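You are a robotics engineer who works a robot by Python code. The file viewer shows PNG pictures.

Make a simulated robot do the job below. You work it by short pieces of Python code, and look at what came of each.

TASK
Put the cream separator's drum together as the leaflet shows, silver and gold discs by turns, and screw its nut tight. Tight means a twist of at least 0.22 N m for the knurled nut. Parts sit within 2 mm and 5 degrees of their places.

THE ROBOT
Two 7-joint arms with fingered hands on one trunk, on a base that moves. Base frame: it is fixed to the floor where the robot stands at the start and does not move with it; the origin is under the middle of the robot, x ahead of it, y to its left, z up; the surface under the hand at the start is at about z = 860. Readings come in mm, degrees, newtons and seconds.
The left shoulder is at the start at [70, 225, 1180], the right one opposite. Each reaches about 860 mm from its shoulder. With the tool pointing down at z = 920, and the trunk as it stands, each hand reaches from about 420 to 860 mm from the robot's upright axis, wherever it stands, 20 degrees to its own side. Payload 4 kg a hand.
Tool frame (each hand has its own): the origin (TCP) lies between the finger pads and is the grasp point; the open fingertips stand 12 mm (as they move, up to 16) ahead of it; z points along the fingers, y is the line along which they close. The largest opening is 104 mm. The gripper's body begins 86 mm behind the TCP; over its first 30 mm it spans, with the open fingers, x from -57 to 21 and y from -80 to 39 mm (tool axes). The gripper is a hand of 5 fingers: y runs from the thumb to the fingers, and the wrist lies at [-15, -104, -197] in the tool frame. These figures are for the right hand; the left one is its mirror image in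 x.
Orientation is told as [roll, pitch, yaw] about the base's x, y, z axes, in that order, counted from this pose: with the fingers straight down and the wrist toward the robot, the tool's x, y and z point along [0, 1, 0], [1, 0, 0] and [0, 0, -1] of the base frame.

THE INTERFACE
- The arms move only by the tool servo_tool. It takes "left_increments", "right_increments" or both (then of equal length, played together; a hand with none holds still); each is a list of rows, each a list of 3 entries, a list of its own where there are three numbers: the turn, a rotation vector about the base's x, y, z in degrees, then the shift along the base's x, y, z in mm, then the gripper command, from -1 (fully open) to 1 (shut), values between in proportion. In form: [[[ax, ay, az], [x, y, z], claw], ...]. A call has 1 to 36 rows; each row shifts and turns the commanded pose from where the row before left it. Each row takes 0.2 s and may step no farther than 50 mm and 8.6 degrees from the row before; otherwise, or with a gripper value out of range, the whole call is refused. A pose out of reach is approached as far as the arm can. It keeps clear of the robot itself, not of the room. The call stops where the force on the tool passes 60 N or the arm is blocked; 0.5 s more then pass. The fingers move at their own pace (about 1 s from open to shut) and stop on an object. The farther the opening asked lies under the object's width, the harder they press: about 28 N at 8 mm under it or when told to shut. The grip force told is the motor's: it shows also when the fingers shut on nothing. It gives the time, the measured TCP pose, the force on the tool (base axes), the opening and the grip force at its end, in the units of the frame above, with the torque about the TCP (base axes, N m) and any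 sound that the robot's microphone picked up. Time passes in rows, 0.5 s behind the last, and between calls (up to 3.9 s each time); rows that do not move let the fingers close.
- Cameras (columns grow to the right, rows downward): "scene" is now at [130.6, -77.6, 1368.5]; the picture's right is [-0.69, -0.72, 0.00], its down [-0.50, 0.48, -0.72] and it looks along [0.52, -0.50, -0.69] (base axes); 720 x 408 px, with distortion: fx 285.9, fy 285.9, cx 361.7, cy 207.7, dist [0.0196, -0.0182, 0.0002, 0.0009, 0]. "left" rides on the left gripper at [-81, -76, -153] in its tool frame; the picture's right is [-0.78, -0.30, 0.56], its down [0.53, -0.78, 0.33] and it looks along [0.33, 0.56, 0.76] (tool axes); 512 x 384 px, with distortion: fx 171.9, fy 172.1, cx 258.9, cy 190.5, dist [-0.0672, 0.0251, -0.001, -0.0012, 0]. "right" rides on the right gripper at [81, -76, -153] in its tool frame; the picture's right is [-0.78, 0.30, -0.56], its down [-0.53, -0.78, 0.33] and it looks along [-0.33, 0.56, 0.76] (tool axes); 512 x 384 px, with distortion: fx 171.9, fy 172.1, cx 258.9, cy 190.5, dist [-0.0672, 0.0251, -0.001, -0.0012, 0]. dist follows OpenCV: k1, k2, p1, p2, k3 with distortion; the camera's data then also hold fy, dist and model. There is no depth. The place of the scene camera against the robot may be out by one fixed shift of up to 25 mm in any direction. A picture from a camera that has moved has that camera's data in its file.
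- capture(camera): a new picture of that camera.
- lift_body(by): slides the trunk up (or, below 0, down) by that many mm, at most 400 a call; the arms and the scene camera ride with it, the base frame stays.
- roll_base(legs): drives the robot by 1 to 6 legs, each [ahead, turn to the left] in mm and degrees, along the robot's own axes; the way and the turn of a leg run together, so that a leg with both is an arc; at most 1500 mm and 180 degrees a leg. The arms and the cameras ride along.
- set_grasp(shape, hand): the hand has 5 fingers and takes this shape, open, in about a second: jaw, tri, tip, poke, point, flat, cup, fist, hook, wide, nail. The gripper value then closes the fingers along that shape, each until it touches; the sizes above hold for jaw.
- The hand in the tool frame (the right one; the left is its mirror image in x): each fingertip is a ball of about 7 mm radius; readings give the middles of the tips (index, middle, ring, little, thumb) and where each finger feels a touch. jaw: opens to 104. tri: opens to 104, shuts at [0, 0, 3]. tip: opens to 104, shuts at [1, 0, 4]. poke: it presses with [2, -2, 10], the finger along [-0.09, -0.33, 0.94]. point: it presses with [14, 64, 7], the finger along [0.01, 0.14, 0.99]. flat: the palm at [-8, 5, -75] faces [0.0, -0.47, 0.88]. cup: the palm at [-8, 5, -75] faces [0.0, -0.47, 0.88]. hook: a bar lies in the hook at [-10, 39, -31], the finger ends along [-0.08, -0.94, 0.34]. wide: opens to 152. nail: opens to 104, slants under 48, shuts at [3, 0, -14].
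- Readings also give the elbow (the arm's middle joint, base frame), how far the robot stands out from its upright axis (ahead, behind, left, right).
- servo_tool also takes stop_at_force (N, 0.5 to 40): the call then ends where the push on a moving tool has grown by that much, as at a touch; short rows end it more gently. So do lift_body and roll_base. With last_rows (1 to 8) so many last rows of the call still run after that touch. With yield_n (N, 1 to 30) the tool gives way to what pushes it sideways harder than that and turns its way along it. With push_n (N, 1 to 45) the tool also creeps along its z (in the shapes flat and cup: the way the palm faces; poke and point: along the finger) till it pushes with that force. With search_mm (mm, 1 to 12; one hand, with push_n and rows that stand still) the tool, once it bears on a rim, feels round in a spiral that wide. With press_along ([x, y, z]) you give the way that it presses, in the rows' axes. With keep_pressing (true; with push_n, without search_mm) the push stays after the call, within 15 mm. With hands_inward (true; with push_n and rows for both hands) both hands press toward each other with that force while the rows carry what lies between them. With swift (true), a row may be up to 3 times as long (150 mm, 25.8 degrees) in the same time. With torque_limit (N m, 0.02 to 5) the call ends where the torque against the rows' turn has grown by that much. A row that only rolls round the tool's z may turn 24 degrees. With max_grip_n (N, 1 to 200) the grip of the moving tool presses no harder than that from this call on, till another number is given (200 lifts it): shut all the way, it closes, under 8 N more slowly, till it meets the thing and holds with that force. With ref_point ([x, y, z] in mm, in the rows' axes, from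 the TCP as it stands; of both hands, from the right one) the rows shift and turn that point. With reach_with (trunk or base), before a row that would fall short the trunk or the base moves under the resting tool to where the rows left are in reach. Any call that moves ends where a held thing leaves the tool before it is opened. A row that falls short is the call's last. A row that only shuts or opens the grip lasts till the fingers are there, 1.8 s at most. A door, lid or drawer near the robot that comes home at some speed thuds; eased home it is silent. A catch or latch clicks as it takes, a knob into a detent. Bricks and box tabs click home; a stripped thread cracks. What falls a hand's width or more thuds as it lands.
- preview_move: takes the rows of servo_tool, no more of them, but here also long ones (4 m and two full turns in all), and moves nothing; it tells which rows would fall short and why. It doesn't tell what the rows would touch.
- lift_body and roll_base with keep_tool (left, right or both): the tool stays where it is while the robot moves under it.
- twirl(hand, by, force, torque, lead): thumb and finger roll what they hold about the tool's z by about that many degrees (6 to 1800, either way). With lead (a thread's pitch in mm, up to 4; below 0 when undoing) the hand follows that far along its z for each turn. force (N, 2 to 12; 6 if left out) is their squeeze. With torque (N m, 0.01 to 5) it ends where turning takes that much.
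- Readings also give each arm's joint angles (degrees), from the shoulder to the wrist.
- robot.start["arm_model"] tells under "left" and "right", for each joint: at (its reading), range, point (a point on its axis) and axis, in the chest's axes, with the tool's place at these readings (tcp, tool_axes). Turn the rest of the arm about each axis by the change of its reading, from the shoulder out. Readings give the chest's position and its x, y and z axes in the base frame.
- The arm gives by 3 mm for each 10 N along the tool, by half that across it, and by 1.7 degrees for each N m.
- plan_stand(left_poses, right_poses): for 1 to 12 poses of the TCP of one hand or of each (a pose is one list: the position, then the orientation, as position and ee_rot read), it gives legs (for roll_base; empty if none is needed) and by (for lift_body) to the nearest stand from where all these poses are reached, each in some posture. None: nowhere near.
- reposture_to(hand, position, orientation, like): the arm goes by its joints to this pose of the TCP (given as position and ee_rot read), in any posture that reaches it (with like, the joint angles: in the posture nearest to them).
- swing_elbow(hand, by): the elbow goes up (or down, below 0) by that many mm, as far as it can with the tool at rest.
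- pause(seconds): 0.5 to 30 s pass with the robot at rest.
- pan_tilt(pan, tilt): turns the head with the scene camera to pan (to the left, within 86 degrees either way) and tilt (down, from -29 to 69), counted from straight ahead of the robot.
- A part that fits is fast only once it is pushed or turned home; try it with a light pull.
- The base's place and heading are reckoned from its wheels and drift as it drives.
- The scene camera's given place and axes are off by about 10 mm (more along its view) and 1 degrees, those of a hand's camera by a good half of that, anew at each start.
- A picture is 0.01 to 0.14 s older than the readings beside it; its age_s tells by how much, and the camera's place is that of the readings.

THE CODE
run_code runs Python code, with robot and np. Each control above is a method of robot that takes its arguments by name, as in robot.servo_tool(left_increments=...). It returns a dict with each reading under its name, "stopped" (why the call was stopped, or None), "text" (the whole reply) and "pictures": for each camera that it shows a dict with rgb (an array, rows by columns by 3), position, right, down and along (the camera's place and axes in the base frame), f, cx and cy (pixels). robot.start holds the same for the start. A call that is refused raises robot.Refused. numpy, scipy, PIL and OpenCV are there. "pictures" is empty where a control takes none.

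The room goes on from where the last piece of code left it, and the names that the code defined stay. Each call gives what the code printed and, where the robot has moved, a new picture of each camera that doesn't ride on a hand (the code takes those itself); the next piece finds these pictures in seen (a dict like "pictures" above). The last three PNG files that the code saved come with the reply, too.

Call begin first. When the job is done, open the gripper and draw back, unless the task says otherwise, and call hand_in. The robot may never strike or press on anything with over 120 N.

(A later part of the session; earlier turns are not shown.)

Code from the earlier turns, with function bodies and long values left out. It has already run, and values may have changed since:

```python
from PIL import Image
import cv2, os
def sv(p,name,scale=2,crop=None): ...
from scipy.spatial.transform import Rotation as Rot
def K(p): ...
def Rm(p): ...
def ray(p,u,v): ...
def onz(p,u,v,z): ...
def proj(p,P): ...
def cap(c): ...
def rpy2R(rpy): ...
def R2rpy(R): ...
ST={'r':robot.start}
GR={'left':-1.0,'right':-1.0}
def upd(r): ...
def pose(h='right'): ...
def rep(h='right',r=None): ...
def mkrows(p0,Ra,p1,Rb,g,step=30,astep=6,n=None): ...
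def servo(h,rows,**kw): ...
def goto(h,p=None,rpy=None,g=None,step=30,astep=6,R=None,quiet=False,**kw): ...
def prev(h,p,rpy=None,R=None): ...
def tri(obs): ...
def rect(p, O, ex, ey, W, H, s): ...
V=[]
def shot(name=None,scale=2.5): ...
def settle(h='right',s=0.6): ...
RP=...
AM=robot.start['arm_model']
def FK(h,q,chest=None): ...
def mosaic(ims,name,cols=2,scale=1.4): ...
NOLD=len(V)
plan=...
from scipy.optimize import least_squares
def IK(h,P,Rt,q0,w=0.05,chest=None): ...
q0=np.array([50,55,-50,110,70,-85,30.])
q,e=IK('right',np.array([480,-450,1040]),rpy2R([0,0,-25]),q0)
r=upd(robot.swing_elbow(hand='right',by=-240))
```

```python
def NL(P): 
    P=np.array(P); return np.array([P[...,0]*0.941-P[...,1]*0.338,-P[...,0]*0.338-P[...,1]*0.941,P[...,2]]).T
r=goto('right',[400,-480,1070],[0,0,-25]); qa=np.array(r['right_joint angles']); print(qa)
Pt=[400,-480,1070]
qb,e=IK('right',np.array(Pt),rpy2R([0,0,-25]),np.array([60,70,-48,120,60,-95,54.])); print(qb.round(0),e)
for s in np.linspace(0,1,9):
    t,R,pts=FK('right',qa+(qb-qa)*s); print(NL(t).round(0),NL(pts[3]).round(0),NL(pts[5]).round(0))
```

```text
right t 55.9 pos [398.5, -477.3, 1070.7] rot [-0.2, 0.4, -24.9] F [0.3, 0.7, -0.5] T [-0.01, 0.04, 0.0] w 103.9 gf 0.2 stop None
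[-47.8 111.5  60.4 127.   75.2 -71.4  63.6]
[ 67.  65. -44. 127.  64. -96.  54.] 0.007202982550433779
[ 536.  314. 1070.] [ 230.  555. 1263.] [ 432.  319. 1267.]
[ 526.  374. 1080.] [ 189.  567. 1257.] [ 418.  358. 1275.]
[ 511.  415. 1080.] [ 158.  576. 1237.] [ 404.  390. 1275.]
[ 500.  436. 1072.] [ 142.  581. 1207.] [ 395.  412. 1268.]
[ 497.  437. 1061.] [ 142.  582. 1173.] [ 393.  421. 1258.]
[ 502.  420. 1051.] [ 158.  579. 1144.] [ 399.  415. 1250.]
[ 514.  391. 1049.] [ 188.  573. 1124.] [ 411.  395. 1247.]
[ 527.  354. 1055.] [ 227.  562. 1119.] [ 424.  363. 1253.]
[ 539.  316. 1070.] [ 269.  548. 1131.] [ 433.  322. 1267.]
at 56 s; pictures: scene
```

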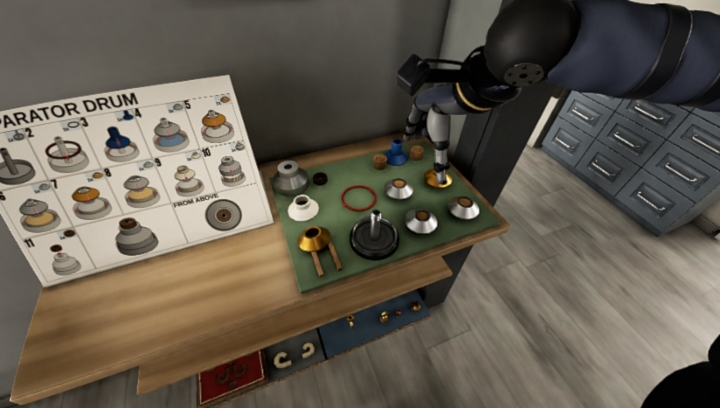

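```python
r=upd(robot.reposture_to(hand='right',position=Pt,orientation=[0,0,-25],like=qb.tolist())); rep(); print(r['right_joint angles'],r['right_elbow'])
plan=[([500,-400,990],[0,0,-20]),([590,-360,975],[0,0,-20]),([660,-420,965],[0,0,-10]),([560,-400,985],[0,0,-55])]
n0=len(V)
for P,rpy in plan:
    r=goto('right',P,rpy,quiet=True); settle(); rep(); print('   ',ST['r']['right_joint angles'],ST['r']['right_elbow'])
    shot()
    if r['stopped']: break
mosaic([v['rgb'] for v in V[n0:]],'a.png')
```

```text
right t 60.0 pos [400.0, -479.0, 1071.0] rot [0.3, 0.1, -25.0] F [1.1, -1.1, 0.1] T [-0.02, 0.03, -0.02] w 103.9 gf 0.1 stop None
[-42.4, 112.5, 57.7, 125.6, 78.8, -71.1, 62.2] [25.2, -596.5, 1254.1]
right t 62.3 pos [498.0, -400.8, 988.5] rot [-0.2, 0.0, -20.1] F [-0.9, -0.3, 0.3] T [0.01, -0.04, -0.05] w 103.9 gf 0.1 stop None
    [-57.3, 137.6, 53.5, 116.4, 66.8, -56.5, 80.9] [165.7, -559.3, 1291.6]
right t 63.9 pos [561.8, -374.1, 979.5] rot [-0.3, 0.0, -20.1] F [-0.6, 0.2, -0.3] T [-0.02, -0.02, 0.0] w 103.9 gf 0.0 stop None
    [-66.1, 147.0, 60.7, 103.8, 67.8, -57.9, 79.0] [225.9, -531.7, 1272.3]
right t 64.9 pos [564.8, -377.5, 979.8] rot [0.3, -0.2, -19.6] F [0.5, -0.3, 0.5] T [0.03, -0.02, -0.04] w 103.9 gf 0.0 stop None
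    [-66.3, 146.7, 60.7, 103.2, 67.9, -56.9, 78.1] [225.2, -534.6, 1271.7]
right t 66.0 pos [562.5, -380.2, 980.6] rot [0.4, -0.2, -22.2] F [0.5, 0.3, 0.6] T [0.03, 0.02, -0.02] w 103.9 gf 0.0 stop None
    [-66.0, 146.8, 60.5, 103.4, 67.7, -58.4, 80.5] [224.2, -531.7, 1274.7]
at 66 s; pictures: scene, a.png
```

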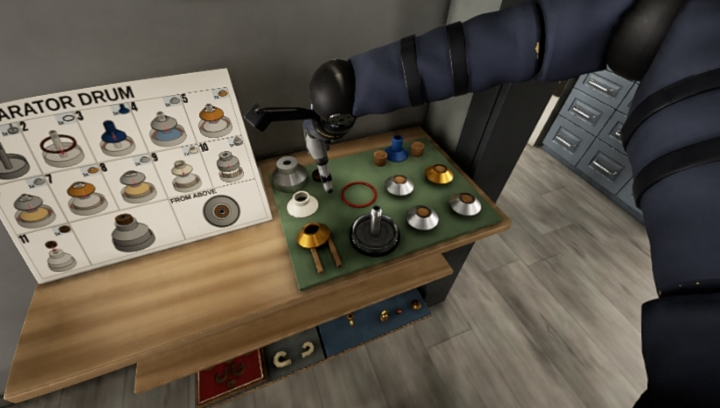

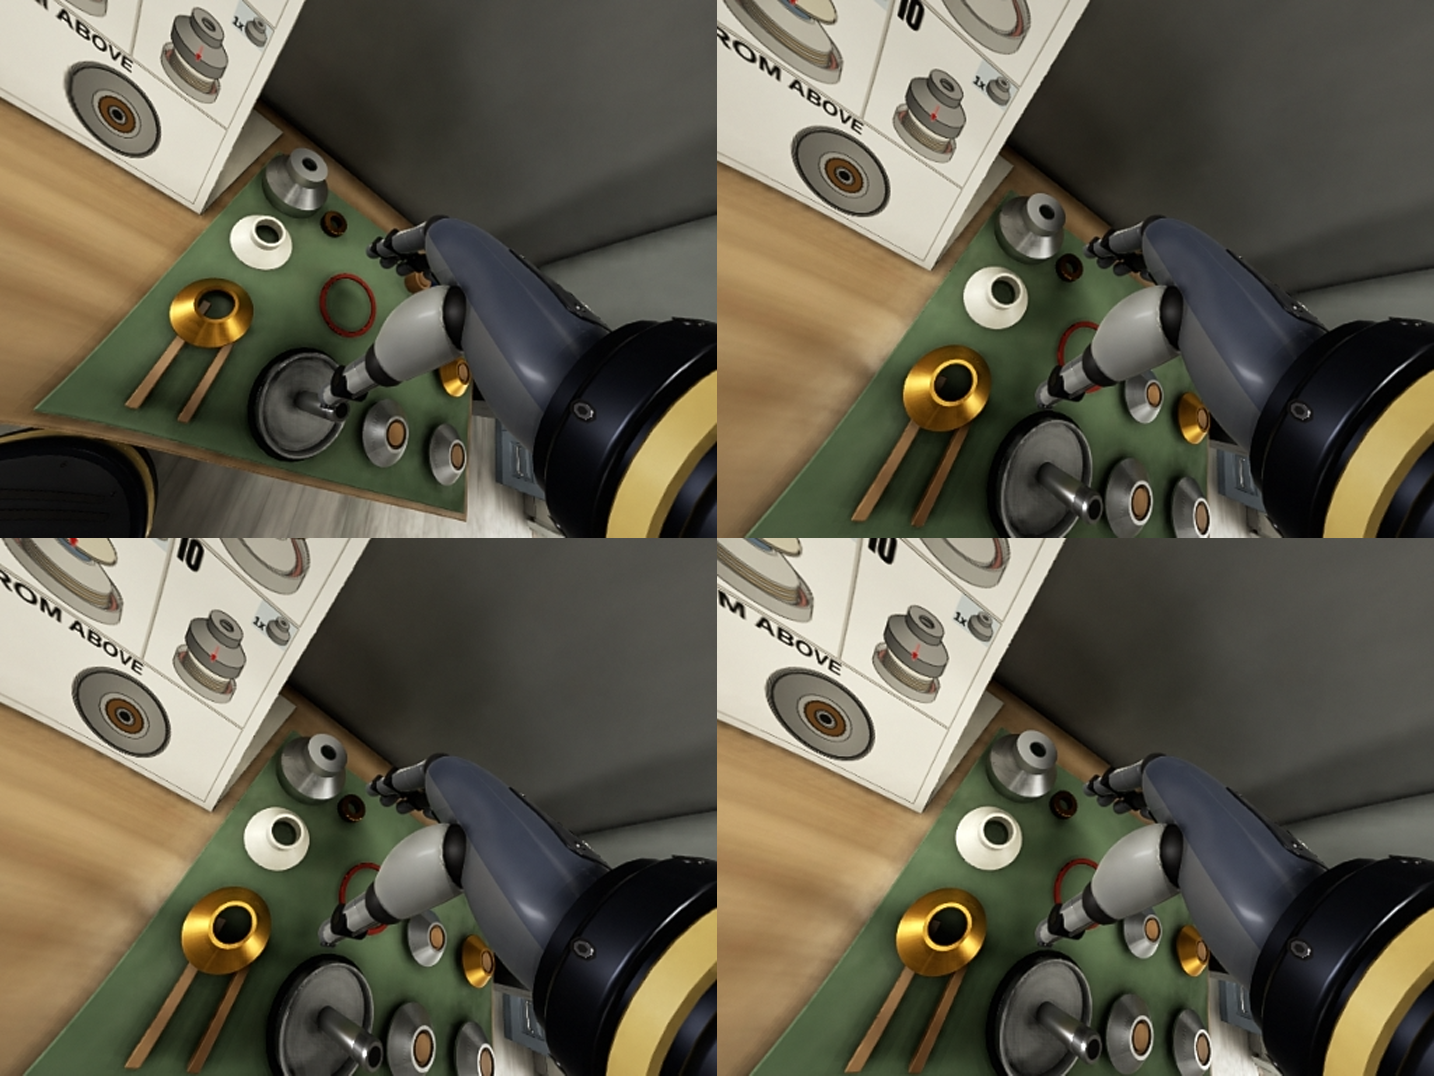

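```python
print(ST['r']['text'][-700:])
r=goto('right',[430,-480,1060],[0,0,-25]); qa=np.array(r['right_joint angles']); print(qa)
Pt=[520,-420,1030]
qb,e=IK('right',np.array(Pt),rpy2R([0,0,-20]),np.array([70,45,-55,110,55,-95,50.])); print(qb.round(0),e)
for s in np.linspace(0,1,7):
    t,R,pts=FK('right',qa+(qb-qa)*s); print(NL(t).round(0),NL(pts[3]).round(0),NL(pts[5]).round(0))
```

```text
0.4, -0.2, -22.2]
right_wrist_force: [0.5, 0.3, 0.6]
right_mean force: [0.16, 0.32, -0.04]
right_torque: [0.03, 0.02, -0.02]
right_gripper_width: 103.9
right_gripper_force: 0.0
right_shape: jaw
right_fingertips: [[6.9, 58.2, 3.2], [-10.9, 59.3, 3.4], [-27.5, 59.8, 0.0], [-42.6, 56.9, -18.3], [0.3, -59.0, 1.8]]
right_joint angles: [-66.0, 146.8, 60.5, 103.4, 67.7, -58.4, 80.5]
right_elbow: [224.2, -531.7, 1274.7]
trunk travel left (down, up): [-662.0, 278.0]
robot x, y, heading: [54.2, -44.0, -21.2]
stands out: [671.0, 270.0, 607.0, 467.0]
chest position: [54.2, -47.7, 1166.9]
chest axes: [[0.9315, -0.3638, -0.0001], [0.3638, 0.9315, -0.0001], [0.0001, 0.0, 1.0]]
head pan, tilt: [-19.9, 48.0]
right t 67.9 pos [430.5, -479.8, 1060.1] rot [0.1, -0.3, -24.9] F [-0.1, -0.3, 0.3] T [0.01, 0.05, 0.02] w 103.9 gf 0.1 stop None
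[-44.1 118.7  53.3 121.6  76.4 -65.1  65.3]
[ 71.  42. -55. 110.  52. -94.  52.] 0.004812529461974672
[ 568.  306. 1061.] [ 251.  539. 1283.] [ 461.  311. 1258.]
[ 554.  427. 1073.] [ 179.  569. 1253.] [ 440.  401. 1264.]
[ 532.  487. 1046.] [ 143.  583. 1190.] [ 424.  460. 1240.]
[ 537.  478. 1003.] [ 154.  580. 1118.] [ 433.  472. 1201.]
[569. 413. 978.] [ 210.  558. 1067.] [ 471.  431. 1178.]
[607. 316. 989.] [ 291.  521. 1058.] [ 511.  346. 1189.]
[ 631.  219. 1030.] [ 371.  469. 1097.] [ 527.  234. 1227.]
at 68 s; pictures: scene
```

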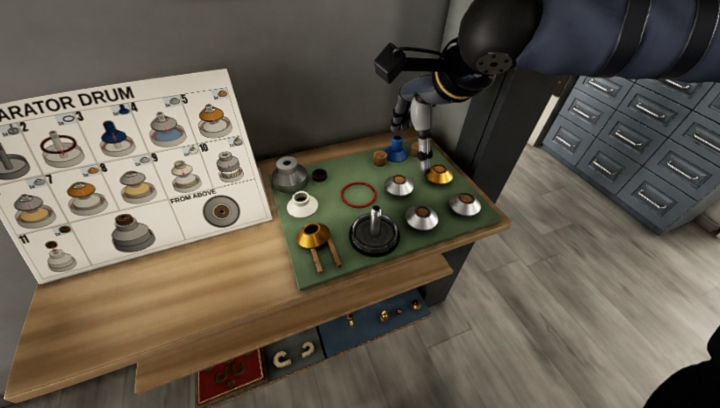

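```python
for Pt in ([340,-560,1040],[330,-570,1030],[320,-580,1030]):
    q,e=IK('right',np.array(Pt),rpy2R([0,0,-25]),np.array([-20,90,25,120,70,-70,55.]),w=np.array([.02,1,.02,.02,.02,.02,.02])); print(Pt,q.round(0),e,NL(Pt))
    q,e=IK('right',np.array(Pt),rpy2R([0,0,-25]),np.array([0,70,0,120,70,-70,55.]),w=np.array([.02,1,.02,.02,.02,.02,.02])); print(Pt,q.round(0),e)
r=goto('right',[330,-570,1030],[0,0,-25]); print(r['right_joint angles'],r['right_elbow'])
r=upd(robot.swing_elbow(hand='right',by=-190)); rep(); print(r['right_joint angles'],r['right_elbow']); print(r['text'][-400:])
```

```text
[340, -560, 1040] [-45.  92.  59. 126.  74. -73.  43.] 0.56094704007639 [ 509.22  412.04 1040.  ]
[340, -560, 1040] [ 24.  70.   1. 126.  65. -93.  36.] 0.010704243025419419
[330, -570, 1030] [-42.  89.  55. 126.  73. -72.  41.] 0.5055290350078118 [ 503.19  424.83 1030.  ]
[330, -570, 1030] [ 15.  70.   9. 126.  65. -91.  34.] 0.005784139110020852
[320, -580, 1030] [-64.  87.  77. 126.  74. -72.  38.] 1.0397676386569046 [ 497.16  437.62 1030.  ]
[320, -580, 1030] [  9.  70.  16. 126.  66. -91.  31.] 0.004492709194975562
right t 69.4 pos [330.5, -571.7, 1028.9] rot [-0.2, 0.2, -25.0] F [0.3, -0.6, -0.7] T [-0.01, 0.02, 0.0] w 103.9 gf 0.1 stop None
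[-35.2, 88.4, 46.7, 126.1, 72.0, -71.6, 40.8] [-71.7, -595.1, 1170.6]
right t 72.0 pos [330.9, -571.7, 1029.3] rot [-0.2, 0.2, -25.0] F [-0.3, -0.7, -0.8] T [-0.03, -0.02, 0.01] w 103.9 gf 0.1 stop None
[22.7, 47.7, 14.6, 126.0, 51.1, -110.7, 20.4] [38.1, -550.0, 984.5]
3, -59.0, 1.8]]
right_joint angles: [22.7, 47.7, 14.6, 126.0, 51.1, -110.7, 20.4]
right_elbow: [38.1, -550.0, 984.5]
trunk travel left (down, up): [-670.0, 270.0]
robot x, y, heading: [54.2, -44.0, -21.2]
stands out: [526.0, 270.0, 607.0, 550.0]
chest position: [52.6, -46.3, 1174.6]
chest axes: [[0.9315, -0.3637, 0.0002], [0.3637, 0.9315, 0.0001], [-0.0002, 0.0, 1.0]]
head pan, tilt: [-19.9, 48.0]
at 72 s; pictures: scene
```

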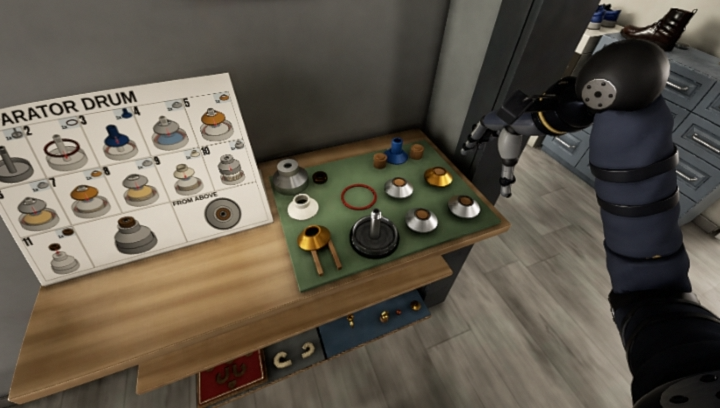

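```python
def short(r): return [l for l in r['text'].split('\n') if 'reach' in l or 'sound' in l or 'heard' in l or 'microphone' in l]
def jn(h='right'): print('   q',ST['r'][h+'_joint angles'],'elbow',ST['r'][h+'_elbow'],'chest',ST['r']['chest position'])
del V[-2:]
plan=[([500,-480,990],[0,0,-20]),([590,-360,975],[0,0,-20]),([660,-420,965],[0,0,-10]),([560,-400,985],[0,0,-55])]
n0=len(V)
for P,rpy in plan:
    r=goto('right',P,rpy,quiet=True); s=short(r); settle(); rep(); jn(); print(s)
    shot()
    if r['stopped'] or s: break
mosaic([v['rgb'] for v in V[n0:]],'a.png')
```

```text
right t 74.5 pos [499.6, -480.0, 990.5] rot [0.2, 0.1, -20.1] F [-0.3, 0.0, -0.9] T [-0.01, 0.02, -0.04] w 103.9 gf 0.0 stop None
   q [45.7, 36.1, -25.2, 110.1, 37.6, -99.5, 31.5] elbow [162.7, -533.9, 1000.5] chest [53.4, -48.4, 1174.1]
[]
right t 76.8 pos [590.7, -358.5, 974.0] rot [-0.1, -0.2, -20.1] F [-0.4, 0.0, 0.6] T [0.02, 0.02, 0.01] w 103.9 gf 0.0 stop None
   q [54.0, 16.4, -39.4, 97.4, 23.9, -99.3, 39.5] elbow [257.3, -454.8, 1001.7] chest [53.4, -48.4, 1174.1]
[]
right t 78.6 pos [659.7, -420.0, 964.6] rot [-0.1, 0.1, -9.9] F [0.6, 0.2, -0.1] T [0.02, 0.0, 0.01] w 103.9 gf 0.1 stop None
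   q [60.5, 15.8, -36.8, 74.2, 32.4, -82.9, 19.1] elbow [276.9, -458.9, 1029.5] chest [53.5, -48.2, 1174.1]
[]
right t 81.2 pos [560.3, -399.8, 985.0] rot [0.1, 0.0, -55.1] F [0.0, -0.4, -0.5] T [0.01, -0.02, -0.02] w 103.9 gf 0.0 stop None
   q [62.7, 21.6, -51.4, 97.6, 23.9, -114.8, 75.4] elbow [263.2, -484.5, 1041.6] chest [55.1, -47.1, 1174.0]
[]
at 81 s; pictures: scene, a.png
```

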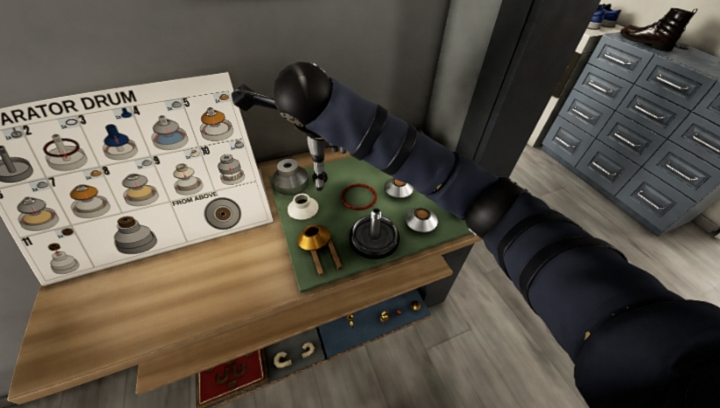

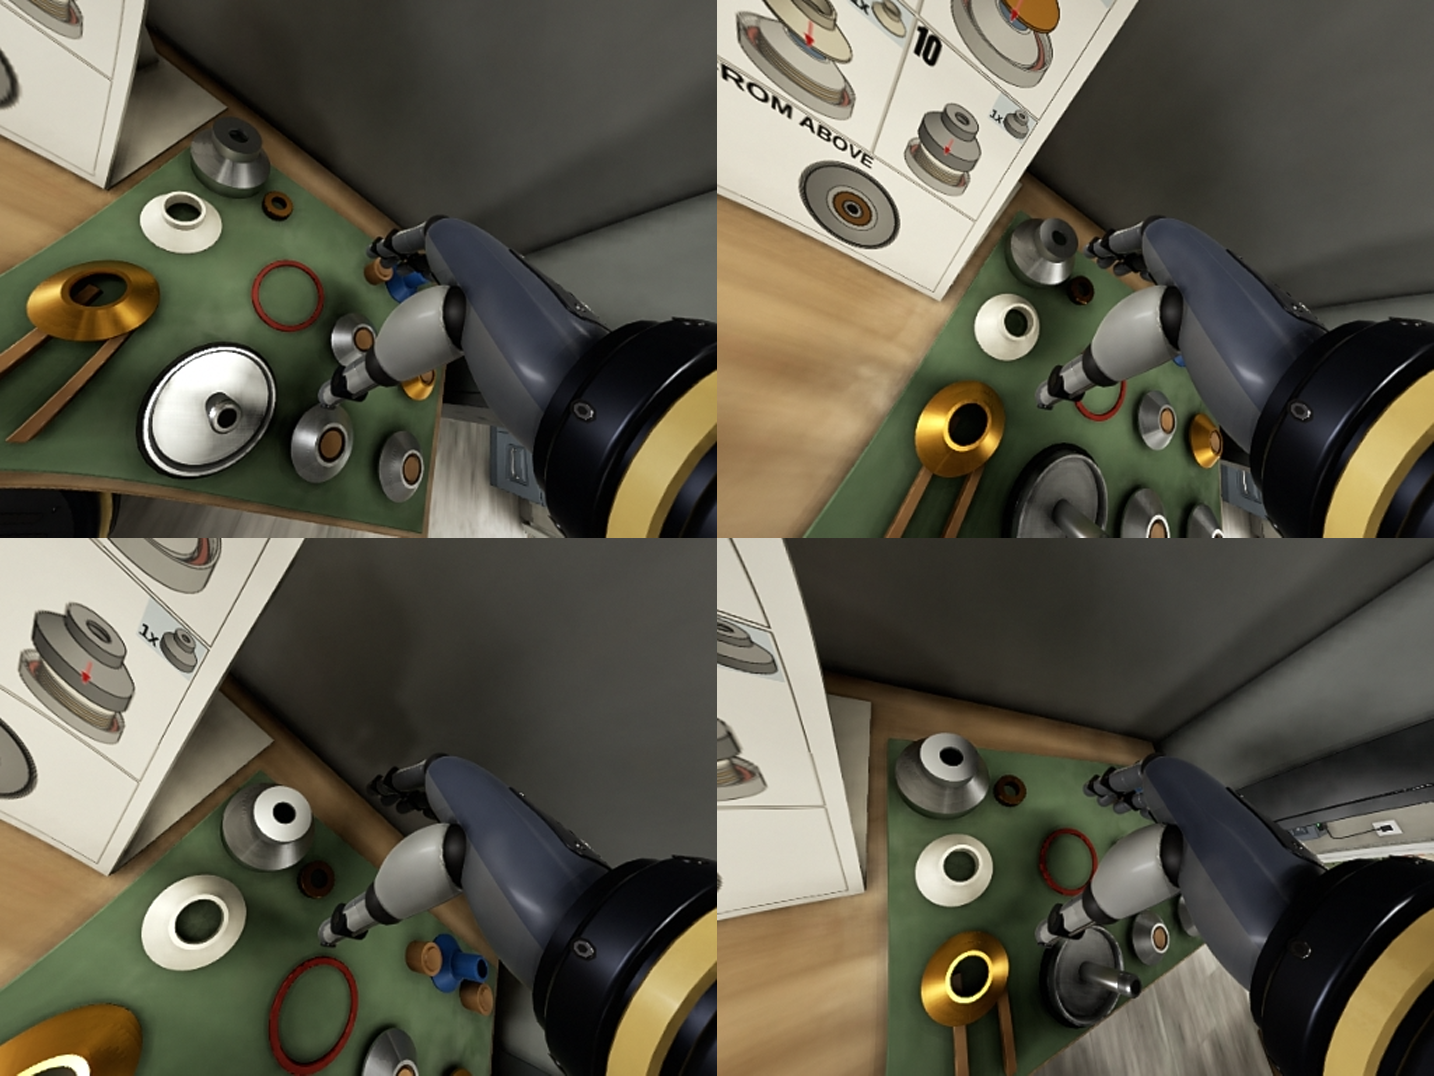

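```python
print(len(V))
def T(i,x,y): return (V[i],(x%717+.5)/1.4-.5,(y%538+.5)/1.4-.5)
cl=dict(
 white=[T(14,183,209),T(9,933,184),T(16,201,920),T(17,961,862)],
 gold1=[T(14,98,285),T(9,790,201),T(15,964,425),T(17,968,976)],
 hood=[T(14,236,134),T(9,1027,155),T(16,284,812),T(17,949,756)],
 nut=[T(14,279,203),T(9,1030,232),T(16,317,879),T(11,866,793)],
 ring=[T(14,288,296),T(9,977,327),T(11,964,868),T(4,194,214)],
 spin=[T(14,227,415),T(7,997,970),T(11,1020,1025),T(5,981,332),T(4,57,299)],
 s1=[T(9,1027,436),T(10,254,920),T(4,287,252),T(11,1059,849)],
 s2=[T(14,329,443),T(4,251,355),T(7,1050,1057),T(13,1141,500)],
 s3=[T(14,411,469),T(6,444,942),T(12,456,456)],
 g2=[T(4,366,287),T(7,1167,1030),T(10,368,949),T(11,1116,829)],
 blue=[T(9,1158,395),T(10,362,806),T(11,1067,747),T(4,357,187)],
)
G={}
for k,o in cl.items():
    G[k],e=tri(o); print(k,G[k].round(1),e)
```

```text
18
white [ 593.9 -334.4  898.8] [[1.0, 0.6], [2.5, -0.9], [1.2, -1.9], [-0.3, 4.3]]
gold1 [ 509.5 -302.4  894.4] [[0.9, 2.9], [4.5, -2.0], [0.3, -1.5], [-0.0, 2.8]]
hood [ 684.1 -359.   925.3] [[1.7, 1.7], [0.4, -1.6], [0.3, -1.5], [-0.3, 2.2]]
nut [ 649. -421.  882.] [[-0.2, 1.1], [1.0, -1.6], [1.1, -1.9], [1.8, 2.7]]
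ring [ 539.7 -452.8  868.7] [[0.0, -0.7], [1.8, -4.6], [1.9, 2.1], [1.9, 2.3]]
spin [ 430.1 -400.6  955.4] [[0.2, -0.7], [2.2, -1.8], [1.1, 1.8], [-2.1, 1.6], [3.8, 0.3]]
s1 [ 493.2 -539.   904.7] [[1.6, -4.0], [1.2, -0.7], [0.2, 0.7], [1.1, 1.9]]
s2 [ 393.1 -502.4  901.9] [[1.5, -0.1], [-0.8, -0.6], [-0.1, 1.1], [-1.1, 0.1]]
s3 [ 355.3 -604.4  901.1] [[-0.1, 0.1], [-0.4, 0.1], [0.6, -0.2]]
g2 [ 459.1 -640.5  901.6] [[0.0, -0.1], [-0.6, -0.1], [-0.4, -1.1], [0.9, 0.1]]
blue [ 592.4 -632.1  923.8] [[-1.1, -4.2], [1.6, -0.2], [1.6, 1.1], [0.0, 0.9]]
at 81 s; pictures: none, as the robot has not moved
```

```python
def campose(p,c):
    R=Rm(p); U,_,Vt=np.linalg.svd(R); R=U@Vt
    return np.array(p['position'])+R@c[3:6], R@Rot.from_rotvec(np.radians(c[:3])).as_matrix()
def pr(p,P,c,cp=None):
    o,R=cp if cp is not None else campose(p,c)
    q=(np.atleast_2d(P)-o)@R; x=q[:,0]/q[:,2]; y=q[:,1]/q[:,2]
    k1,k2,p1,p2,k3=p['dist']; r2=x*x+y*y; rad=1+k1*r2+k2*r2*r2
    xd=x*rad+2*p1*x*y+p2*(r2+2*x*x); yd=y*rad+p1*(r2+2*y*y)+2*p2*x*y
    uv=np.c_[p['f']*xd+p['cx'],p['fy']*yd+p['cy']]; uv[q[:,2]<5]=-999
    return uv
keys=list(cl)
def res(x):
    c=x[:6]; out=[c[:3]/1.0*0.3,c[3:6]/6*0.3]
    for j,k in enumerate(keys):
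        for p,u,v in cl[k]: out.append(pr(p,x[6+3*j:9+3*j],c)[0]-[u,v])
    return np.concatenate(out)
s=least_squares(res,np.r_[np.zeros(6),np.concatenate([G[k] for k in keys])],loss='soft_l1')
CAL=s.x[:6]; print(CAL.round(2),np.sqrt(np.mean(s.fun[6:]**2)))
for j,k in enumerate(keys): G[k]=s.x[6+3*j:9+3*j]; print(k,G[k].round(1),[np.round(pr(p,G[k],CAL)[0]-[u,v],1).tolist() for p,u,v in cl[k]])
```

```text
[-0.11  0.47 -0.07  0.    1.78  6.4 ] 1.003643696431444
white [ 593.7 -339.7  895.8] [[0.1, -0.1], [0.5, -0.2], [0.6, 0.2], [-0.8, 2.2]]
gold1 [ 509.9 -308.1  890.6] [[-0.2, 2.8], [-0.0, -0.3], [0.8, -1.0], [-0.3, 0.2]]
hood [ 683.  -364.3  922.7] [[1.1, 0.9], [-0.5, -1.2], [0.3, -0.1], [-0.4, 0.0]]
nut [ 648.  -425.9  879.7] [[-0.7, 0.8], [-0.1, -0.4], [1.0, -0.3], [0.1, 0.1]]
ring [ 538.8 -457.2  868. ] [[-0.3, -0.6], [0.0, -2.3], [1.0, 0.4], [0.5, 0.8]]
spin [ 430.3 -405.   951.7] [[-0.7, 0.5], [1.0, 2.0], [-0.2, -0.6], [-2.9, 0.1], [0.1, -0.5]]
s1 [ 492.9 -543.1  901.7] [[0.2, -0.1], [0.3, 0.1], [-0.6, 0.0], [0.1, 0.2]]
s2 [ 393.6 -508.   897.5] [[1.6, -0.1], [-0.7, -1.3], [-0.3, 4.3], [-1.3, -0.5]]
s3 [ 355.4 -610.   897.7] [[0.1, 0.2], [-0.7, 0.1], [0.4, -0.3]]
g2 [ 458.8 -643.8  900.2] [[-0.3, -0.7], [-0.6, 2.4], [-0.4, -0.2], [0.3, -1.3]]
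blue [ 589.7 -634.1  923.7] [[-1.2, -1.3], [1.4, 0.2], [1.5, -0.1], [-0.4, -0.0]]
at 81 s; pictures: none, as the robot has not moved
```

```python
def samp(p,uv,img=None):
    img=p['rgb'] if img is None else img
    return cv2.remap(img,uv[...,0].astype(np.float32),uv[...,1].astype(np.float32),cv2.INTER_CUBIC)
def ortho(p,C,half=60,s=4,c=None,rings=(),z=None):
    c=CAL if c is None else c
    a=(np.arange(int(2*half*s))+.5)/s-half
    yy,xx=np.meshgrid(-a,-a)  # image right = -y, image down = -x
    P=np.c_[C[0]+xx.ravel(),C[1]+yy.ravel(),np.full(xx.size,C[2] if z is None else z)]
    im=samp(p,pr(p,P,c).reshape(*xx.shape,2)).copy()
    for r_ in rings:
        for t in np.arange(0,360,15):
            cv2.circle(im,(int(half*s+r_*s*np.cos(np.radians(t))),int(half*s+r_*s*np.sin(np.radians(t)))),1,(0,255,255),-1)
    return im
def topview(C):
    best=[]
    for i,p in enumerate(V):
        if i<NOLD: continue
        o,_=campose(p,CAL); uv=pr(p,C,CAL)[0]
        if 30<uv[0]<235 and 30<uv[1]<354: best.append((np.hypot(*(o-C)[:2])/(o[2]-C[2]),i))
    return sorted(best)
ims=[]
for k in keys:
    b=topview(G[k]); print(k,b[:3]); i=b[0][1] if b else 10
    ims.append(ortho(V[i],G[k],60,3,rings=(10,20,30,40,50)))
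mosaic(ims,'a.png',4,1)
```

```text
white [(np.float64(0.06296458356473655), 16), (np.float64(0.2021619533932807), 17), (np.float64(0.3307273011654235), 8)]
gold1 [(np.float64(0.06553393884898025), 8), (np.float64(0.1551003611511598), 13), (np.float64(0.22493990965775346), 12)]
hood [(np.float64(0.47216992794988266), 16), (np.float64(0.5898364392561801), 17), (np.float64(0.8415582201699503), 8)]
nut [(np.float64(0.4092801009417424), 11), (np.float64(0.46567713767673563), 16), (np.float64(0.5877439493138888), 17)]
ring [(np.float64(0.21276584077145078), 11), (np.float64(0.2335197931548759), 10), (np.float64(0.26270513392429423), 9)]
spin [(np.float64(0.1950469195667299), 14), (np.float64(0.24193110237572638), 5), (np.float64(0.3888488074708651), 4)]
s1 [(np.float64(0.21393239373008963), 10), (np.float64(0.5029169993915402), 9), (np.float64(0.5602893049547346), 4)]
s2 [(np.float64(0.18805216403462488), 4)]
s3 []
g2 []
blue []
at 81 s; pictures: a.png
```

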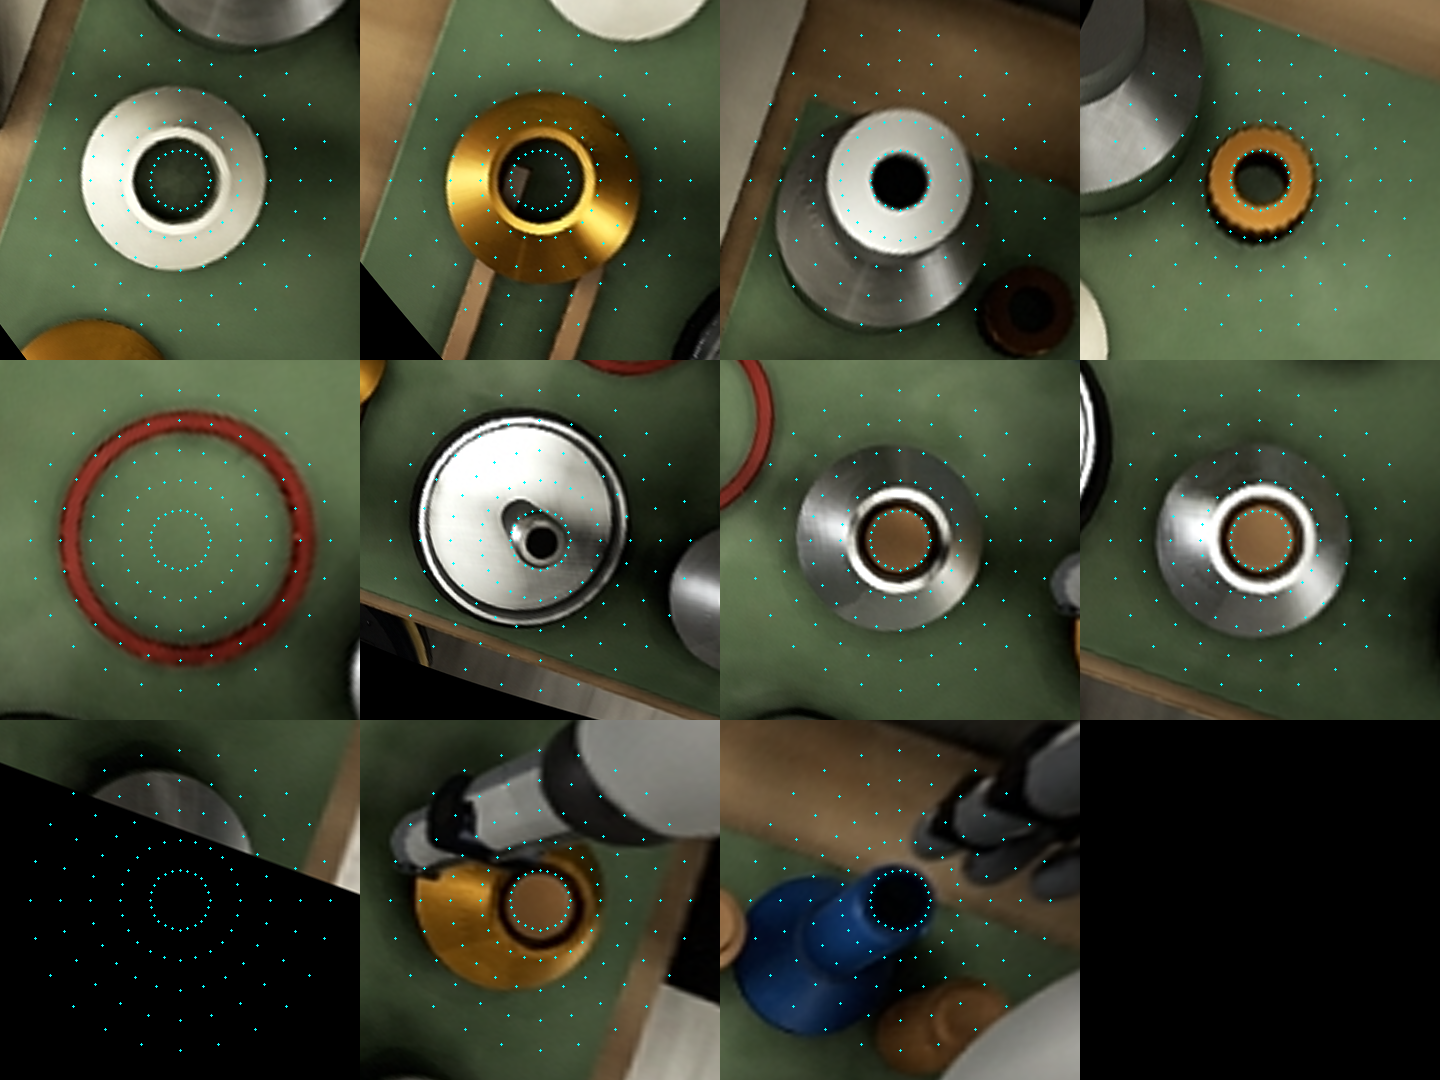

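```python
from scipy.ndimage import map_coordinates, gaussian_filter
from scipy.sparse import lil_matrix
hp=np.array([(650,435),(700,402),(760,392),(775,378),(805,382),(900,426),(935,440),(1060,550),(1090,585),(1280,555),(1280,960),(955,960),(940,810),(865,748),(818,645),(700,700),(655,720),(590,740),(558,717),(570,676),(598,646),(646,626),(675,568),(735,520),(698,499),(650,468)])/2.5
HM=np.zeros((384,512),np.uint8); cv2.fillPoly(HM,[hp.astype(np.int32)],1); HM=cv2.dilate(HM,np.ones((5,5)))
def feat(p,kind):
    if ('f_'+kind) not in p:
        a=p['rgb'].astype(float)
        if kind=='rgb': f=a
        elif kind=='grn': f=(400*(a[...,1]-0.5*(a[...,0]+a[...,2]))/(a.sum(2)+40))[...,None]*3
        p['f_'+kind]=gaussian_filter(f,(0.5,0.5,0))
    return p['f_'+kind]
def cpts(C,r,th,tilt=None):
    P=np.c_[C[0]+r*np.cos(th),C[1]+r*np.sin(th),np.full(len(th),C[2])]
    if tilt is not None: P[:,2]+=r*(np.cos(th)*tilt[0]+np.sin(th)*tilt[1])
    return P
def edges(p,C,r,cp,w=2.5,kind='rgb',N=48,mask=None,vis=None,minmag=8):
    th=np.arange(N)*2*np.pi/N
    uv=pr(p,cpts(C,r,th),None,cp); uv2=pr(p,cpts(C,r,th+0.01),None,cp)
    t=uv2-uv; L=np.linalg.norm(t,axis=1)+1e-9; n=np.c_[t[:,1],-t[:,0]]/L[:,None]
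    H,W=p['rgb'].shape[:2]
    ok=(uv[:,0]>5)&(uv[:,0]<W-6)&(uv[:,1]>5)&(uv[:,1]<H-6)
    m=HM if mask is None else mask
    ok[ok]&=m[uv[ok,1].astype(int),uv[ok,0].astype(int)]==0
    if vis is not None:
        d=cp[0]-cpts(C,r,th); d/=np.linalg.norm(d,axis=1)[:,None]
        sl=np.radians(vis); nn=np.c_[np.cos(th)*np.sin(sl),np.sin(th)*np.sin(sl),np.full(N,np.cos(sl))]
        ok&=(nn*d).sum(1)>0.08
    if not ok.any(): return np.zeros(0),np.zeros((0,2)),np.zeros((0,2))
    th,uv,n=th[ok],uv[ok],n[ok]
    ss=np.arange(-w-0.5,w+0.51,0.25); f=feat(p,kind)
    Q=uv[:,None]+ss[None,:,None]*n[:,None]
    vals=np.stack([map_coordinates(f[...,c],[Q[...,1],Q[...,0]],order=1) for c in range(f.shape[2])],-1)
    g=np.linalg.norm(vals[:,4:]-vals[:,:-4],axis=2); sg=ss[2:-2]
    g=gaussian_filter(g,(0,1.2),mode='nearest')
    j=g.argmax(1); good=(j>0)&(j<len(sg)-1)&(g.max(1)>minmag); j=np.clip(j,1,len(sg)-2); I=np.arange(len(j))
    a,b,c_=g[I,j-1],g[I,j],g[I,j+1]; off=sg[j]+0.25*0.5*(a-c_)/(a-2*b+c_-1e-9)
    return th[good],(uv+off[:,None]*n)[good],n[good]
XY={k:G[k][:2].copy() for k in G}; XY['ring']=XY['ring']+[0.5,-2]
for k in ['s1','s2','s3','g2']: XY[k+'p']=XY[k].copy()
CI=[] # name, centre key, z, r, kind, vis
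def add(n,k,z,r,kind='rgb',vis=None): CI.append(dict(n=n,k=k,z=z,r=r,kind=kind,vis=vis))
add('w_rim','white',867,34.5,'rgb',40); add('w_in','white',896,14.3)
add('g1_rim','gold1',875,34,'grn',40); add('g1_in','gold1',891,14)
add('h_top','hood',923,24); add('h_in','hood',923,9.5)
add('n_top','nut',880,17.5); 
add('r_out','ring',868,42,'grn'); add('r_in','ring',868,35,'grn')
add('sp_in','spin',952,5.2)
for k in ['s1','s2','s3','g2']:
    add(k+'_rim',k,884,34,'grn',40); add(k+'_peg',k+'p',900,10.5)
add('b_rim','blue',867,31,'grn',40); add('b_top','blue',924,12,'rgb')
VI=list(range(NOLD,len(V))); DP={i:np.zeros(6) for i in range(len(V))}
def vpose(i,c,dp):
    o,R=campose(V[i],c); D=Rot.from_rotvec(np.radians(dp[:3])).as_matrix()
    return V[i]['tcp']+D@(o-V[i]['tcp'])+dp[3:],D@R
def joint(w,sp=(0.15,0.5),fixcal=False):
    global CAL
    ks=list(XY); obs=[]
    for i in VI:
        cp=vpose(i,CAL,DP[i])
        for j,c in enumerate(CI):
            th,uv,n=edges(V[i],np.r_[XY[c['k']],c['z']],c['r'],cp,w,c['kind'],N=40 if c['r']>20 else 20,vis=c['vis'])
            if len(th)>6: obs.append((i,j,th,uv,n))
    x0=np.r_[CAL,np.concatenate([XY[k] for k in ks]),np.concatenate([[c['z'],c['r']] for c in CI]),np.concatenate([DP[i] for i in VI])]
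    a=6;b=a+2*len(ks);d=b+2*len(CI); c0=CAL.copy()
    def f(x):
        cps={i:vpose(i,x[:6],x[d+6*m:d+6*m+6]) for m,i in enumerate(VI)}; out=[]
        for i,j,th,uv,n in obs:
            kk=ks.index(CI[j]['k']); P=cpts(np.r_[x[a+2*kk:a+2*kk+2],x[b+2*j]],x[b+2*j+1],th)
            e=((pr(V[i],P,None,cps[i])-uv)*n).sum(1)/0.35
            out.append(np.sign(e)*np.sqrt(np.log1p(e*e))*0.4)
        out.append((x[:6]-c0)*100 if fixcal else x[:6]/[.6,.6,.6,5,5,5]); out.append(x[d:]/np.tile([sp[0]]*3+[sp[1]]*3,len(VI)))
        return np.concatenate(out)
    s=least_squares(f,x0,max_nfev=12,x_scale='jac'); x=s.x; CAL=x[:6].copy()
    for m,k in enumerate(ks): XY[k]=x[a+2*m:a+2*m+2].copy()
    for j,c in enumerate(CI): c['z'],c['r']=x[b+2*j:b+2*j+2]
    for m,i in enumerate(VI): DP[i]=x[d+6*m:d+6*m+6].copy()
    E=np.concatenate([((pr(V[i],cpts(np.r_[XY[CI[j]['k']],CI[j]['z']],CI[j]['r'],th),None,vpose(i,CAL,DP[i]))-uv)*n).sum(1) for i,j,th,uv,n in obs])
    cov=np.linalg.pinv(s.jac.T@s.jac)
    print('w',w,'n',len(E),'med',np.median(abs(E)).round(2),'CAL',CAL.round(2),'sd',np.sqrt(np.diag(cov))[:6].round(2))
import time; t0=time.time()
for w in [3.5,2.5,1.5]: joint(w)
print(time.time()-t0)
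for c in CI: print(c['n'],XY[c['k']].round(1),round(c['z'],1),round(c['r'],1))
for i in VI: print(i,DP[i].round(2))
```

```text
w 3.5 n 4600 med 0.19 CAL [ 0.02  0.17 -0.04  2.95  1.26  3.75] sd [0.1  0.1  0.1  2.79 1.72 3.79]
w 2.5 n 4746 med 0.17 CAL [ 0.05  0.16 -0.    2.77  1.51  3.94] sd [0.09 0.1  0.09 2.79 1.72 3.79]
w 1.5 n 4577 med 0.15 CAL [ 0.04  0.16 -0.01  2.73  1.49  4.01] sd [0.09 0.1  0.09 2.78 1.72 3.79]
157.43669748306274
w_rim [ 593.4 -339.5] 874.2 34.2
w_in [ 593.4 -339.5] 901.7 14.4
g1_rim [ 507.4 -309.1] 880.6 34.3
g1_in [ 507.4 -309.1] 895.8 14.7
h_top [ 681.3 -364.5] 928.6 23.6
h_in [ 681.3 -364.5] 928.2 9.2
n_top [ 648.  -425.7] 884.0 18.1
r_out [ 539.3 -458.6] 874.0 42.1
r_in [ 539.3 -458.6] 873.9 35.3
sp_in [ 429.2 -405.5] 956.0 5.4
s1_rim [ 493.1 -543.5] 883.7 34.5
s1_peg [ 493.2 -543.2] 901.6 14.5
s2_rim [ 392.8 -507.8] 884.3 34.5
s2_peg [ 392.9 -507.8] 901.4 14.4
s3_rim [ 356.4 -609.9] 883.8 34.5
s3_peg [ 356.9 -609. ] 902.1 14.4
g2_rim [ 456.1 -646.9] 881.2 34.3
g2_peg [ 457.1 -644.6] 901.5 10.8
b_rim [ 591.3 -635.2] 873.5 33.4
b_top [ 591.3 -635.2] 923.9 9.5
4 [ 0.02  0.06  0.   -0.66  0.07 -0.21]
5 [ 0.05  0.02 -0.05  0.73  0.35 -0.08]
6 [-0.02  0.15  0.02 -0.28 -0.21 -0.57]
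7 [-0.08  0.09  0.01 -0.84 -0.46  0.03]
8 [-0.04 -0.09 -0.03  0.32 -0.38 -0.03]
9 [ 0.15 -0.05  0.    0.15  1.17 -0.37]
10 [ 0.08 -0.12 -0.03  0.8  -0.05  0.31]
11 [ 0.03  0.04 -0.07 -0.34 -0.16  0.55]
12 [-0.03 -0.12  0.08  0.41  0.27  0.97]
13 [-0.   -0.06  0.01 -0.17 -0.43 -0.36]
14 [-0.06  0.04 -0.03 -0.14 -0.16 -0.17]
15 [ 0.01  0.01 -0.02 -0.19  0.47  0.04]
16 [-0.04 -0.03  0.08  0.32 -0.97 -0.03]
17 [ 0.02  0.03  0.02 -0.12  0.48 -0.09]
at 81 s; pictures: none, as the robot has not moved
```

```python
r=goto('right',[590,-520,960],[0,0,-20]); jn()
r=upd(robot.set_grasp(shape='tri',hand='right')); print(r['right_fingertips'],r['right_gripper_width'])
FT=[]
ims=[]
for g in [-1,-0.7,-0.35,0.0,0.4,0.8]:
    r=servo('right',[[[0,0,0],[0,0,0],g]]*2); print(g,r['right_gripper_width'],r['right_fingertips'])
    p=cap('right'); p['tcp'],p['Rt']=pose(); p['tips']=np.array(r['right_fingertips']); FT.append(p)
    im=cv2.resize(p['rgb'][140:320,200:380],None,fx=3,fy=3,interpolation=cv2.INTER_CUBIC)
    W=p['tcp']+p['tips']@p['Rt'].T; uv=pr(p,W,CAL); o,_=campose(p,CAL)
    for (u,v),w in zip(uv,W):
        cv2.circle(im,(int((u-200+.5)*3),int((v-140+.5)*3)),int(3*172*7/np.linalg.norm(w-o)),(0,255,255),1)
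    ims.append(im)
mosaic(ims,'a.png',3,1)
```

```text
right t 82.9 pos [589.4, -520.0, 961.6] rot [0.2, 0.0, -20.0] F [-0.3, 0.6, 0.3] T [0.01, 0.03, 0.02] w 103.9 gf 0.1 stop None
   q [60.4, 37.0, -46.0, 85.1, 43.6, -79.0, 30.9] elbow [198.8, -542.8, 1057.3] chest [54.6, -47.2, 1180.0]
[[7.8, 57.3, 3.1], [-9.3, 59.5, 4.3], [-25.2, -7.1, -52.6], [-36.7, -9.1, -55.2], [0.3, -59.0, 1.8]] 102.4
-1 102.4 [[7.8, 57.3, 3.1], [-9.3, 59.5, 4.3], [-25.3, -8.1, -54.7], [-35.7, -9.5, -60.7], [0.4, -59.8, 2.1]]
-0.7 87.2 [[8.7, 50.6, 4.6], [-9.3, 51.1, 3.9], [-25.0, -7.3, -55.3], [-37.1, -8.4, -62.1], [0.0, -50.3, 2.6]]
-0.35 69.7 [[8.6, 42.0, 3.6], [-9.0, 41.5, 4.0], [-25.0, -7.3, -55.3], [-35.6, -9.5, -63.3], [0.1, -43.4, 2.9]]
0.0 51.7 [[9.2, 33.3, 3.7], [-9.4, 32.5, 4.6], [-25.0, -7.3, -55.3], [-36.5, -7.3, -62.2], [0.7, -33.4, 3.1]]
0.4 30.9 [[8.0, 22.2, 4.7], [-9.6, 22.3, 3.9], [-25.0, -7.3, -55.3], [-36.1, -8.1, -62.7], [-0.3, -23.2, 3.4]]
0.8 9.1 [[8.6, 12.3, 3.8], [-8.1, 12.4, 4.2], [-25.0, -7.3, -55.3], [-36.1, -8.1, -62.7], [-0.1, -12.4, 2.7]]
at 91 s; pictures: scene, a.png
```

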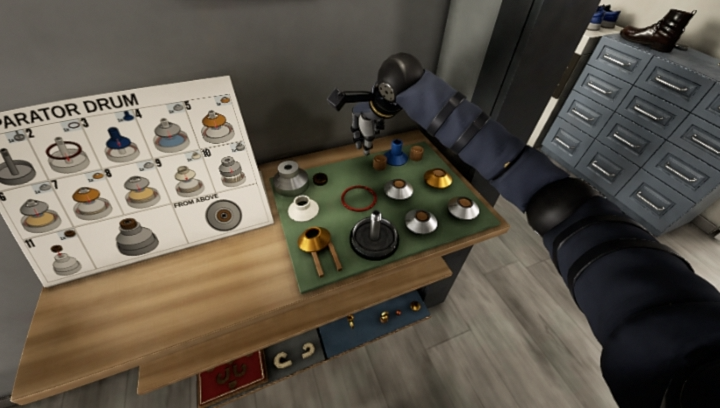

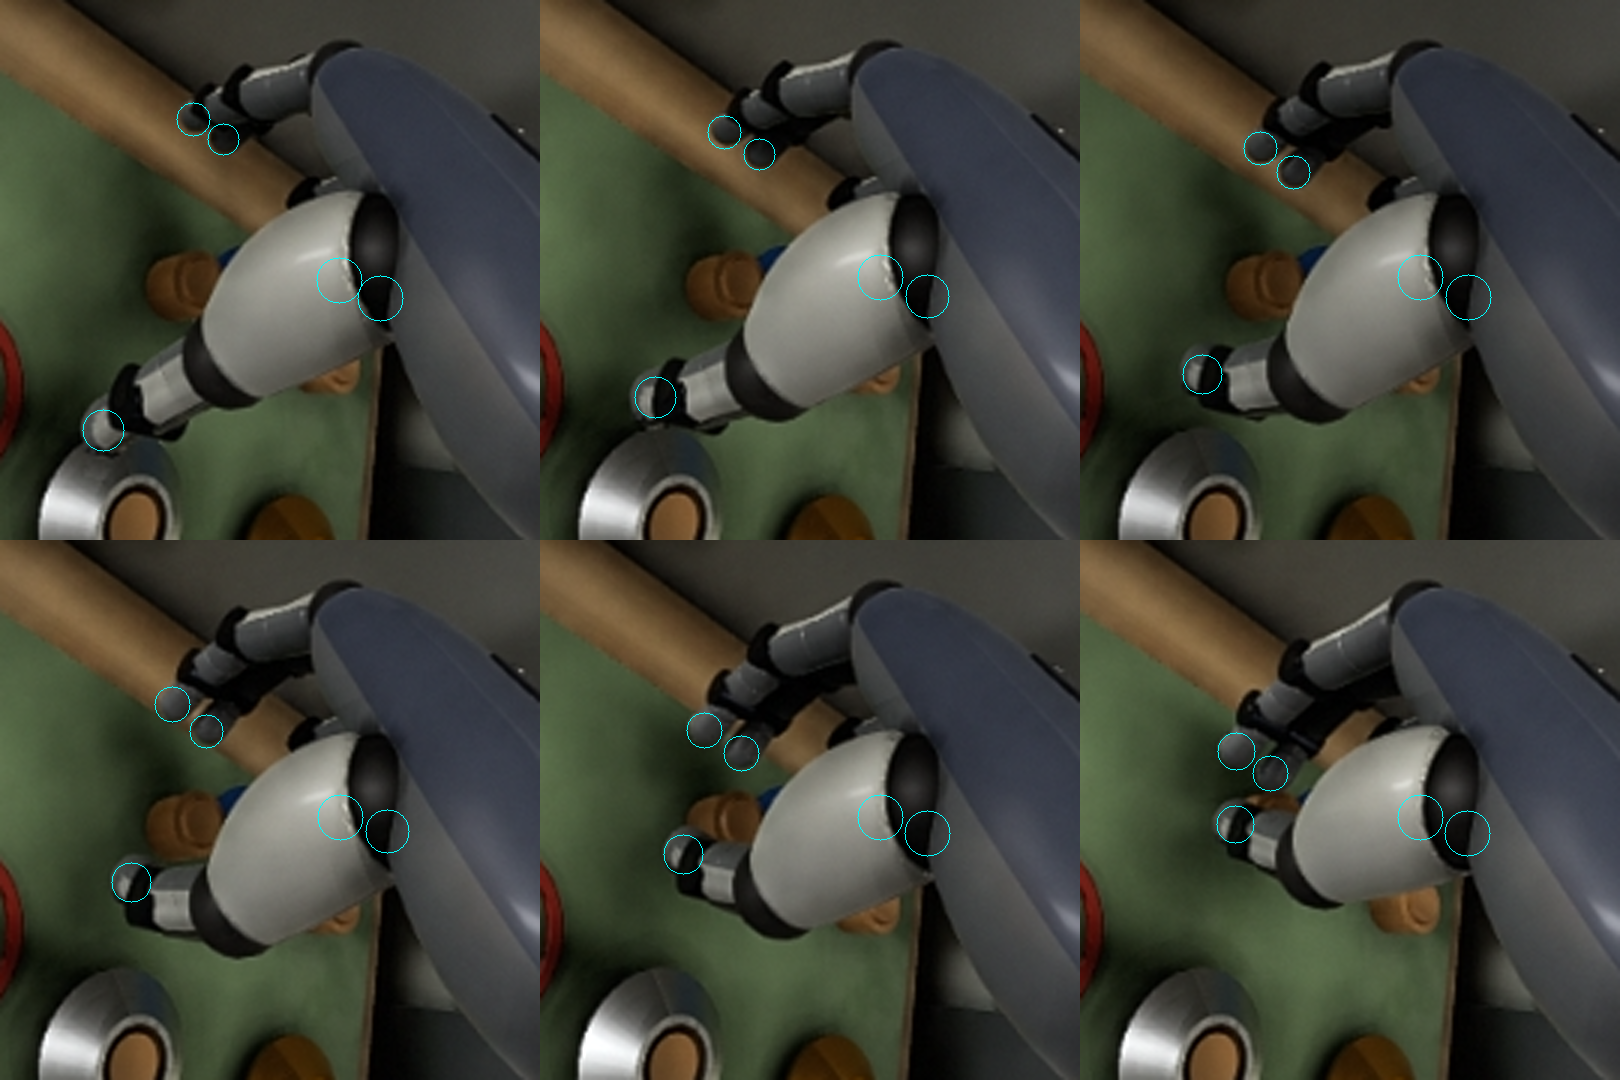

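```python
def down(h,dz,step=2,F=3,g=None,**kw):
    n=int(np.ceil(abs(dz)/step)); g=GR[h] if g is None else g
    r=servo(h,[[[0,0,0],[0,0,-dz/n],g]]*n,stop_at_force=F,**kw); rep(h); return r
r=goto('right',[612,-510,905],[0,0,-20]); settle(); rep()
r=down('right',40,step=1.5,F=2.5); print([l for l in r['text'].split('\n') if l.startswith('right') or 'stop' in l])
r=upd(robot.pause(seconds=1)); print(r['right_mean force'],r['right_position'],r['right_fingertips'])
p=cap('right'); sv(p,'a.png',2)
```

```text
right t 92.2 pos [609.2, -508.0, 905.6] rot [0.0, 0.0, -20.1] F [0.5, -0.5, -0.4] T [-0.02, 0.02, 0.0] w 9.8 gf 0.1 stop None
right t 92.8 pos [609.1, -508.2, 905.3] rot [0.0, 0.0, -20.1] F [0.2, -0.6, 0.1] T [0.01, -0.02, 0.01] w 9.8 gf 0.1 stop None
right t 96.5 pos [612.5, -509.0, 884.6] rot [0.0, 0.0, -20.1] F [0.4, -0.2, 0.2] T [0.01, 0.03, 0.0] w 10.9 gf 0.0 stop stopped in row 16 (right hand): the force on the tool changed by as much as was asked; the commanded pose now lies on the row's line, as far along as the tool got
['right_position: [612.5, -509.0, 884.6]', 'right_ee_rot: [0.0, 0.0, -20.1]', 'right_wrist_force: [0.4, -0.2, 0.2]', 'right_torque: [0.01, 0.03, 0.0]', 'right_gripper_width: 10.9', 'right_gripper_force: 0.0', 'right_shape: tri', 'right_fingertips: [[8.6, 12.3, 3.8], [-8.1, 12.4, 4.2], [-25.0, -7.3, -55.3], [-36.1, -8.1, -62.7], [-0.1, -12.4, 2.7]]', 'right_touch: [-, -, -, -, [4.1, -16.1, 12.1]]', 'right_joint angles: [55.3, 32.2, -48.4, 77.7, 38.0, -69.9, 31.2]', 'right_elbow: [205.9, -523.8, 1025.4]', "right joints allow a turn about the tool's z of: [100.0, -80.0]", "stopped in row 16 (right hand): the force on the tool changed by as much as was asked; the commanded pose now lies on the row's line, as far along as the tool got"]
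[-0.3, -0.22, 0.69] [612.6, -509.1, 884.5] [[8.6, 12.3, 3.8], [-8.1, 12.4, 4.2], [-25.0, -7.3, -55.3], [-36.1, -8.1, -62.7], [-0.1, -12.4, 2.7]]
at 97 s; pictures: scene, a.png
```

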